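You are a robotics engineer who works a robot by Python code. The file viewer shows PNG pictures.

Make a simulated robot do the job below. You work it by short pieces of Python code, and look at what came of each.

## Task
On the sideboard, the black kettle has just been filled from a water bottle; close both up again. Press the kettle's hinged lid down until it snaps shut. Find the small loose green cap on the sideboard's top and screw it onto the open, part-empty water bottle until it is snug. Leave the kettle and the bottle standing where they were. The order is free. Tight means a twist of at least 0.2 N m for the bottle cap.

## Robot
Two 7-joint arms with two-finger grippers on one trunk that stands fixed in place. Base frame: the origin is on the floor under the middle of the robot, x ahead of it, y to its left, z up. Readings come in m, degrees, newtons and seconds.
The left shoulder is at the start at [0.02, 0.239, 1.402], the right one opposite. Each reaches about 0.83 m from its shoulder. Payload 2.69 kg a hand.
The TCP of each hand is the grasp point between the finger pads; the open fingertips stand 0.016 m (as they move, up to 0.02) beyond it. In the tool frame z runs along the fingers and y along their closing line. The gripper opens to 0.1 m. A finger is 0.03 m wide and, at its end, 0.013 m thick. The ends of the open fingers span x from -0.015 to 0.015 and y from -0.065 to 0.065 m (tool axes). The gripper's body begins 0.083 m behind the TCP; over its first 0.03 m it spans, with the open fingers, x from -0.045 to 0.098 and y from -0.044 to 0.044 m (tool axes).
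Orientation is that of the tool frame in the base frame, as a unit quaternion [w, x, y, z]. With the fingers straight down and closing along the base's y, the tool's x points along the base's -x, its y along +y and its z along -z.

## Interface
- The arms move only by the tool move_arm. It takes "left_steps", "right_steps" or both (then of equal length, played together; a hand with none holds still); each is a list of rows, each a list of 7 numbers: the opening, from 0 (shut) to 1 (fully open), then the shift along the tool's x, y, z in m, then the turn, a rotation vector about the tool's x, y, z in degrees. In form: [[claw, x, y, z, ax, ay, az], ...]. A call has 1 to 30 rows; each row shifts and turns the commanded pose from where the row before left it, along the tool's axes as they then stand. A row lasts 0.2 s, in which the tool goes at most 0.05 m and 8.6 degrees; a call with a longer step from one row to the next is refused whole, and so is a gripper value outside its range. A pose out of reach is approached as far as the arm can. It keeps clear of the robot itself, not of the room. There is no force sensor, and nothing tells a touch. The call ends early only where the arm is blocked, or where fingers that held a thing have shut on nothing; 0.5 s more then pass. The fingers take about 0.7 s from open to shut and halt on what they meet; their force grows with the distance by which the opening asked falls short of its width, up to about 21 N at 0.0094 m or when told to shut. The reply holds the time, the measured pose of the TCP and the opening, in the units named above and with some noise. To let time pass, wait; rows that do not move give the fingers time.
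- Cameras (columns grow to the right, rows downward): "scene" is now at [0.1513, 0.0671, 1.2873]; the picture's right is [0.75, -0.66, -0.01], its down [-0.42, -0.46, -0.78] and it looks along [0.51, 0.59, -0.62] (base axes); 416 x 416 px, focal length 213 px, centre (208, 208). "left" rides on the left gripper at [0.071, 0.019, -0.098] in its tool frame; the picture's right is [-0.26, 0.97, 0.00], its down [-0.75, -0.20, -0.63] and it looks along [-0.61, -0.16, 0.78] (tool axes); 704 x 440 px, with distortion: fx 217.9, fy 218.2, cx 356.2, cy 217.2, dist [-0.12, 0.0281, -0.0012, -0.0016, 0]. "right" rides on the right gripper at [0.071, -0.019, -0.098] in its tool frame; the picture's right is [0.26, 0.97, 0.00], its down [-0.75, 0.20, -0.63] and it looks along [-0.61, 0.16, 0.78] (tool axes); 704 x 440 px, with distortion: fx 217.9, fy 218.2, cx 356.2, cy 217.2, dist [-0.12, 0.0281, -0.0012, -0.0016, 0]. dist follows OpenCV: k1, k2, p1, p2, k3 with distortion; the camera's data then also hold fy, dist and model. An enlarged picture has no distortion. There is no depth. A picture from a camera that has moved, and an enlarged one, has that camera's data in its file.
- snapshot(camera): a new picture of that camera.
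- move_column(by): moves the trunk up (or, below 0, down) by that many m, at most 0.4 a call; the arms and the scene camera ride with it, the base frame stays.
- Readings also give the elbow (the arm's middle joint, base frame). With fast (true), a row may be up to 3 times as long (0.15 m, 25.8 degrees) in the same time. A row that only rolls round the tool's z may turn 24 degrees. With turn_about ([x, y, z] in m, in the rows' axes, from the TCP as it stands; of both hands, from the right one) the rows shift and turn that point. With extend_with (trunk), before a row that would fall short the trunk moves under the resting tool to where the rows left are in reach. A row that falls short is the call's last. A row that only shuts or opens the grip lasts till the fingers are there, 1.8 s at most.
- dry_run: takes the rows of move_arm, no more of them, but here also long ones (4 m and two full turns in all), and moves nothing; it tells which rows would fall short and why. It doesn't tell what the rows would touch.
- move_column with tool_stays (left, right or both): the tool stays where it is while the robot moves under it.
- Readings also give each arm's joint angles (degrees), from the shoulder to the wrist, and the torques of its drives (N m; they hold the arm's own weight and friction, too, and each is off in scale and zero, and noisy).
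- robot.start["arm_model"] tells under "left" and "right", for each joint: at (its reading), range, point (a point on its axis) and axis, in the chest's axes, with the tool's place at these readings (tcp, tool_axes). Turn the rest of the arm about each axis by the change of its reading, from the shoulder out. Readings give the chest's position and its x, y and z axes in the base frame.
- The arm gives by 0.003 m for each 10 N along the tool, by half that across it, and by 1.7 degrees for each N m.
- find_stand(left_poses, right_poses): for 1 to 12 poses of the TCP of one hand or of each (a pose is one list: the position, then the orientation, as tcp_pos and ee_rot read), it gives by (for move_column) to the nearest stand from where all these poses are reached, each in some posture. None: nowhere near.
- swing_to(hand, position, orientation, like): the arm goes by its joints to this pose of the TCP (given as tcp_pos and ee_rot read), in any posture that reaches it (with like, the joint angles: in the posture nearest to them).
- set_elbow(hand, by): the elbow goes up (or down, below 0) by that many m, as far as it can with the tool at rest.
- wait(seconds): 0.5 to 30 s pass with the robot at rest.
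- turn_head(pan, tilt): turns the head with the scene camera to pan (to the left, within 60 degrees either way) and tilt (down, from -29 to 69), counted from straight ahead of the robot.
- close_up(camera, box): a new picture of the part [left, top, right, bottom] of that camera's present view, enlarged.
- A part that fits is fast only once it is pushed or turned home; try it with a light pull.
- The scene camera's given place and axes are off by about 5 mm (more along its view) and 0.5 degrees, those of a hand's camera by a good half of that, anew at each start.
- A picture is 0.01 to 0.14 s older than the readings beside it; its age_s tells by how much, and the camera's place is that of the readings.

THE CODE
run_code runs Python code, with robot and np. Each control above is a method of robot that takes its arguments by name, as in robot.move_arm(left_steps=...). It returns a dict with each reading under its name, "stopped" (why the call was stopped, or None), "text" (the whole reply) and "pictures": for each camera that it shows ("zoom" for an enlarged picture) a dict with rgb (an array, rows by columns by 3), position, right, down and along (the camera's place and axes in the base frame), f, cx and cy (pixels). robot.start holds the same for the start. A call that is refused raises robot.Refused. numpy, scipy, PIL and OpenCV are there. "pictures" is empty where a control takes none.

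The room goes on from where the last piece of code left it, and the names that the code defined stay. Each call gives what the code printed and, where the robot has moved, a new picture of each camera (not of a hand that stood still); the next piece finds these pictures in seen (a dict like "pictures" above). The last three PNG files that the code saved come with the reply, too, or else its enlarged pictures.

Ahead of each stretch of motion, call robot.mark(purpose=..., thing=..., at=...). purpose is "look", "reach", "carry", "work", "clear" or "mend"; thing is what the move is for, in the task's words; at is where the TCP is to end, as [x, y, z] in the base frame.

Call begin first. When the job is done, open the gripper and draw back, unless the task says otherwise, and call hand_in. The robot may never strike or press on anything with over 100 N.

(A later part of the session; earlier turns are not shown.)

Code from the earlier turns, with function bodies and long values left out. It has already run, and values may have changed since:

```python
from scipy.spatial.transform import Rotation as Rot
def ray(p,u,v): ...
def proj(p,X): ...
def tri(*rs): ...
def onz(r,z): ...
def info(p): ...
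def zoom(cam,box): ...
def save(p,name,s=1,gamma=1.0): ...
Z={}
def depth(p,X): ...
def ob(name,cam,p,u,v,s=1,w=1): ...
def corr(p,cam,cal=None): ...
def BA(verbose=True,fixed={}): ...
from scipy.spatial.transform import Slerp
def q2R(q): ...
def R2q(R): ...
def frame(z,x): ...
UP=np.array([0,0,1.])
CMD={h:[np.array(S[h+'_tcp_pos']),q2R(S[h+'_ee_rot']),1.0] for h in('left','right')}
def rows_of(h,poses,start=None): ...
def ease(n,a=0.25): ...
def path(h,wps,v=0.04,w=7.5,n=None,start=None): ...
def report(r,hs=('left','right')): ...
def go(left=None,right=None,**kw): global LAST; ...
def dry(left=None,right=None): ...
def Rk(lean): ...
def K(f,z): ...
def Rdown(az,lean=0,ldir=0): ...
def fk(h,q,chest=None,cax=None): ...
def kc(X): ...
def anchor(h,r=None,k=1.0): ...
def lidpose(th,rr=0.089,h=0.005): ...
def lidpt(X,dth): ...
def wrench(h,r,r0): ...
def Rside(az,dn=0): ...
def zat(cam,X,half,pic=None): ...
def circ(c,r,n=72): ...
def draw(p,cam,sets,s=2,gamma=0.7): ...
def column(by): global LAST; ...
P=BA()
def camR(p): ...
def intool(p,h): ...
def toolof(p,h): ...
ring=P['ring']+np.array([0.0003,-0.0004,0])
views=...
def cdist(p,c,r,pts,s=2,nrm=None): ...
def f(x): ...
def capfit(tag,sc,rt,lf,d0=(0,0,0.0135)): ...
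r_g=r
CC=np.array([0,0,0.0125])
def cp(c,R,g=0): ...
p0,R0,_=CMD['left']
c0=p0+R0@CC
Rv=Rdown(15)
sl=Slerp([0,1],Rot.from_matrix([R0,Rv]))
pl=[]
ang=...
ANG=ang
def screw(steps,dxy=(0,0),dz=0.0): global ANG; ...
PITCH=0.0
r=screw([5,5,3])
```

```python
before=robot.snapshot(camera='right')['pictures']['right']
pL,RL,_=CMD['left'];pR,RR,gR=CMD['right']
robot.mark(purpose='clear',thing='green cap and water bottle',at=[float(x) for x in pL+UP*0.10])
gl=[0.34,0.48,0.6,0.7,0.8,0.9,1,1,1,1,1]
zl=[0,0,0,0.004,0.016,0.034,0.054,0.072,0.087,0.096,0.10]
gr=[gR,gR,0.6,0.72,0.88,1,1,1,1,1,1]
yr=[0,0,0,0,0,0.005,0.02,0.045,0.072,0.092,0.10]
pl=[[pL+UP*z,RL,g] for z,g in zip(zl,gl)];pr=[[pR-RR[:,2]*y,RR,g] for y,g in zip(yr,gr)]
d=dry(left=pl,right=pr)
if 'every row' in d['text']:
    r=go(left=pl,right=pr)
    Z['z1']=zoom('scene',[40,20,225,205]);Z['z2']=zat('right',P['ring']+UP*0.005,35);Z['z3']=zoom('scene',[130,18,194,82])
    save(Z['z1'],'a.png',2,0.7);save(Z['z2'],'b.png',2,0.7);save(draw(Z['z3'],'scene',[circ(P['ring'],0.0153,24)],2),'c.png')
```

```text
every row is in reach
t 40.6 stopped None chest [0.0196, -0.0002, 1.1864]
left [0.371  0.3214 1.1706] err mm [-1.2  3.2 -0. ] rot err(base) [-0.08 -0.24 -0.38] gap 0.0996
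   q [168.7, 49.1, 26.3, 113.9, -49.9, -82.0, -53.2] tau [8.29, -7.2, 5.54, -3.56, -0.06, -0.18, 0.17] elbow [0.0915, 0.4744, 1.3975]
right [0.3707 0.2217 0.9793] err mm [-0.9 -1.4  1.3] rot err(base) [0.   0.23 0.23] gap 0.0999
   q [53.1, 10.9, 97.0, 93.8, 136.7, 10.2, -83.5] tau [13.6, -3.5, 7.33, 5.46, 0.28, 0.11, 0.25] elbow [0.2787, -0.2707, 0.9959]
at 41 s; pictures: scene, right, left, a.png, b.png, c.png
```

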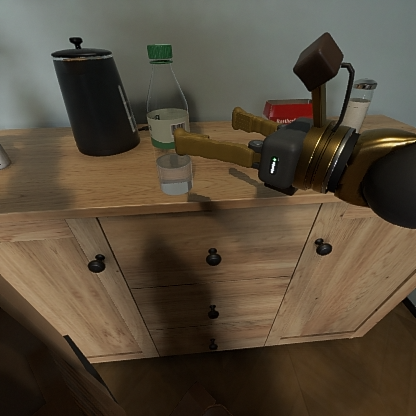

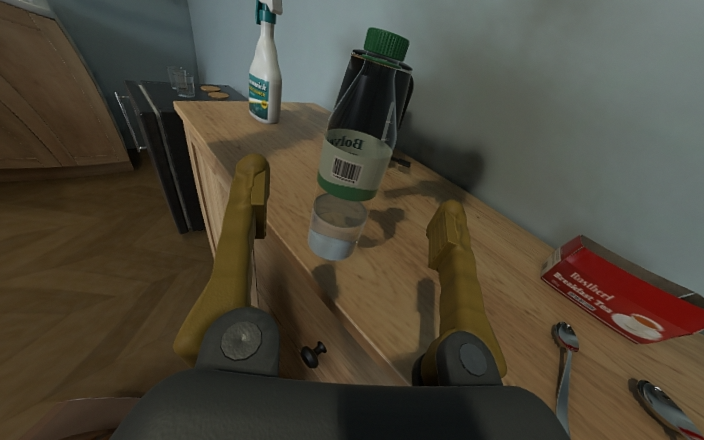

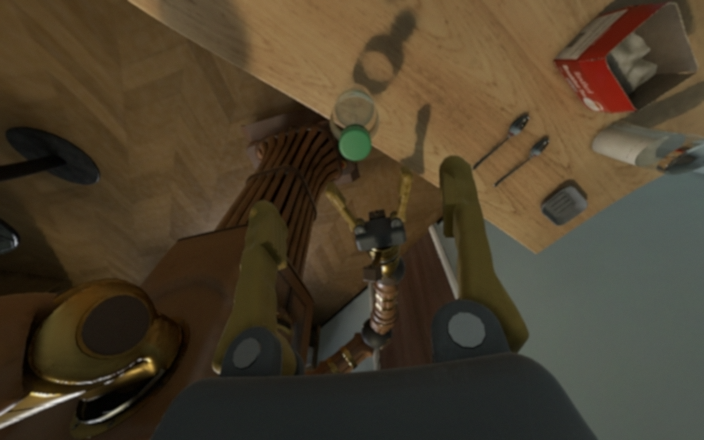

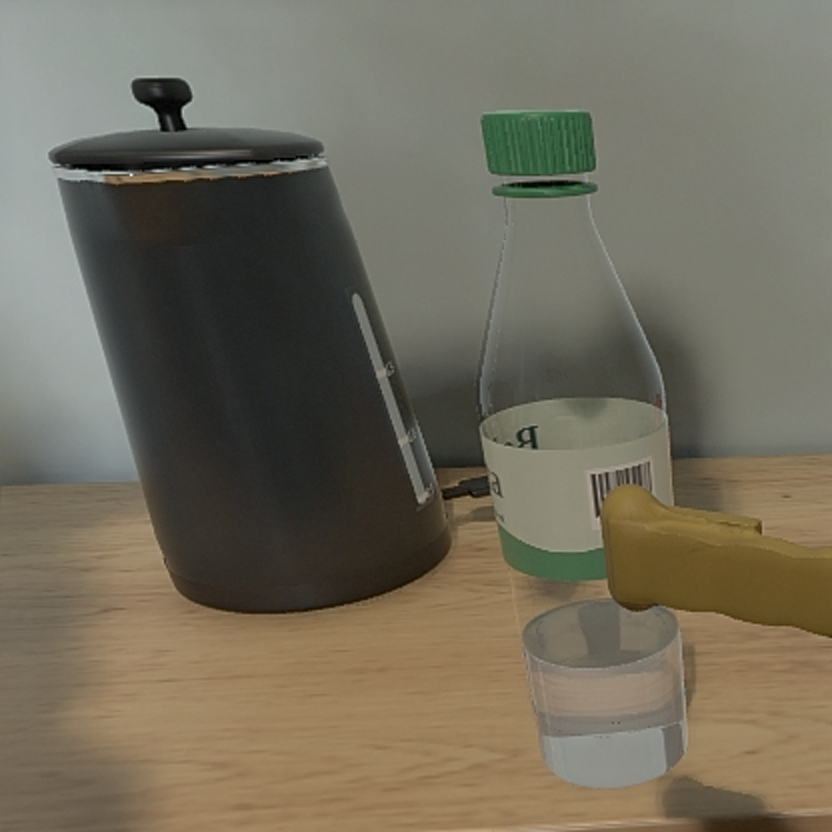

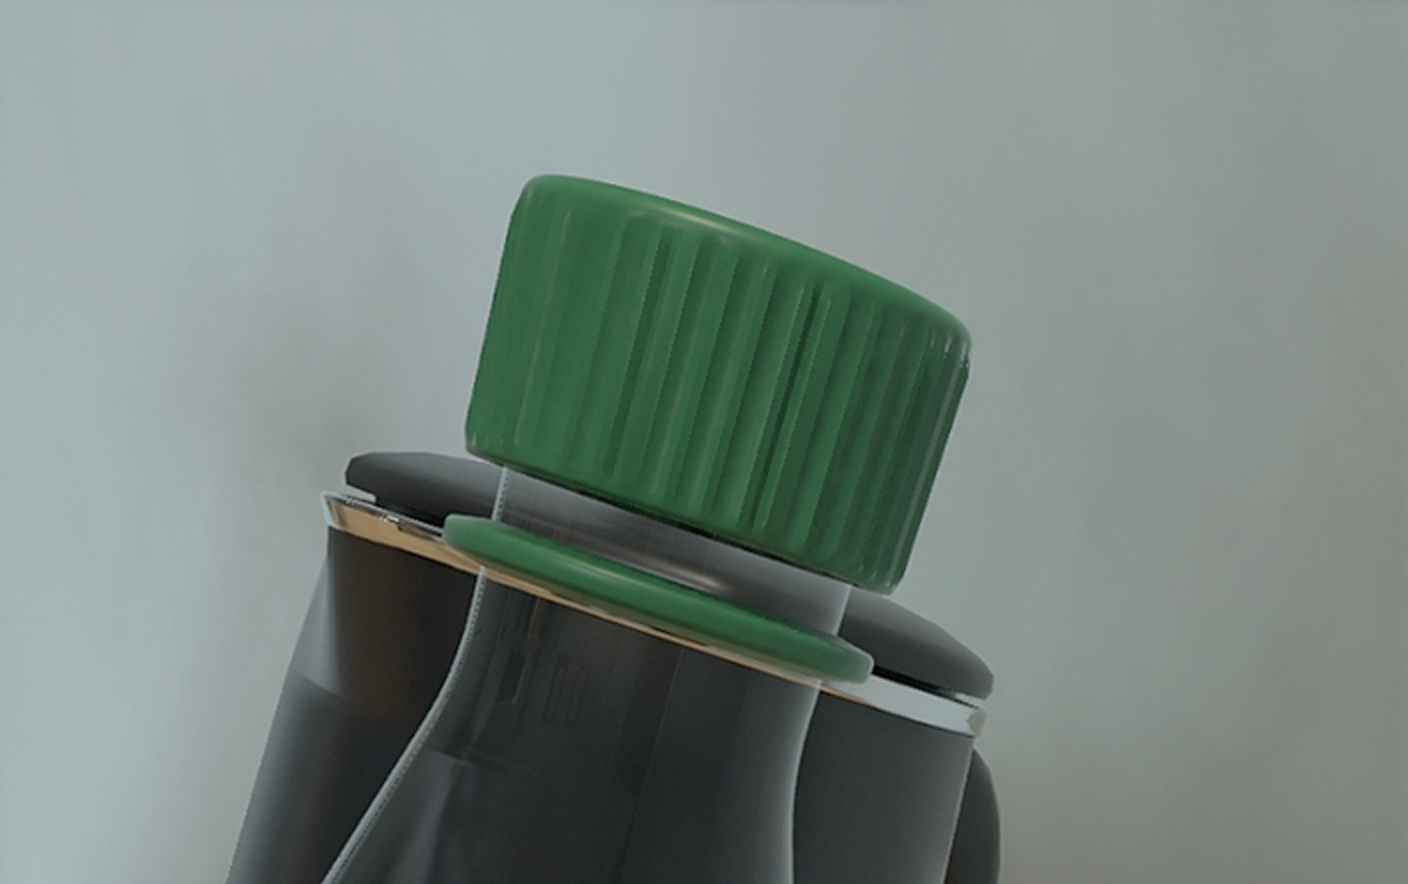

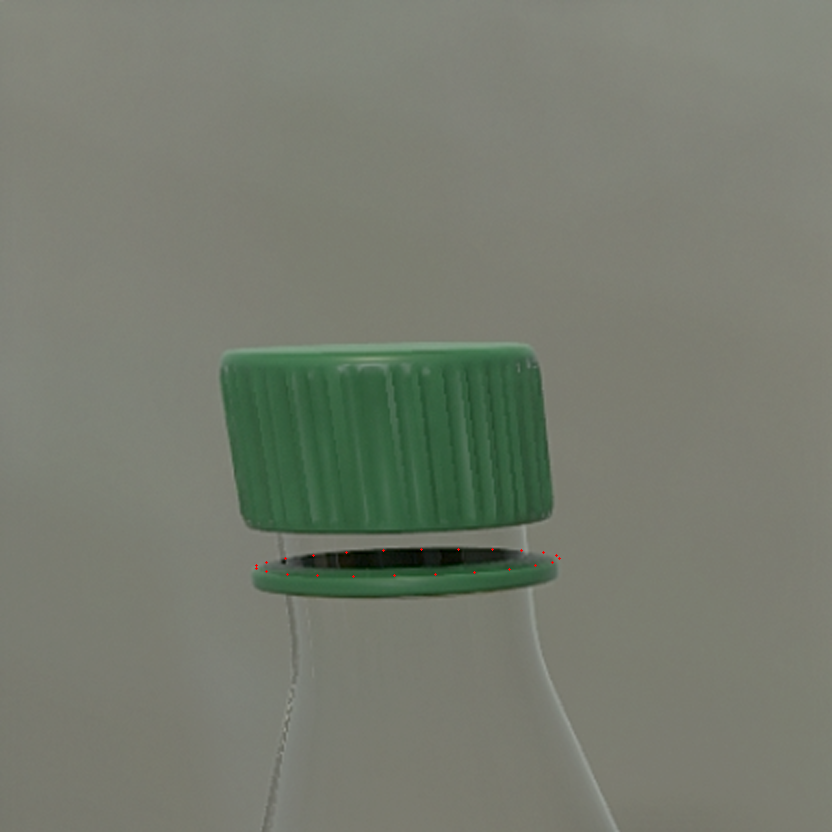

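Request:
hand_in()

```text
Handed in.
```

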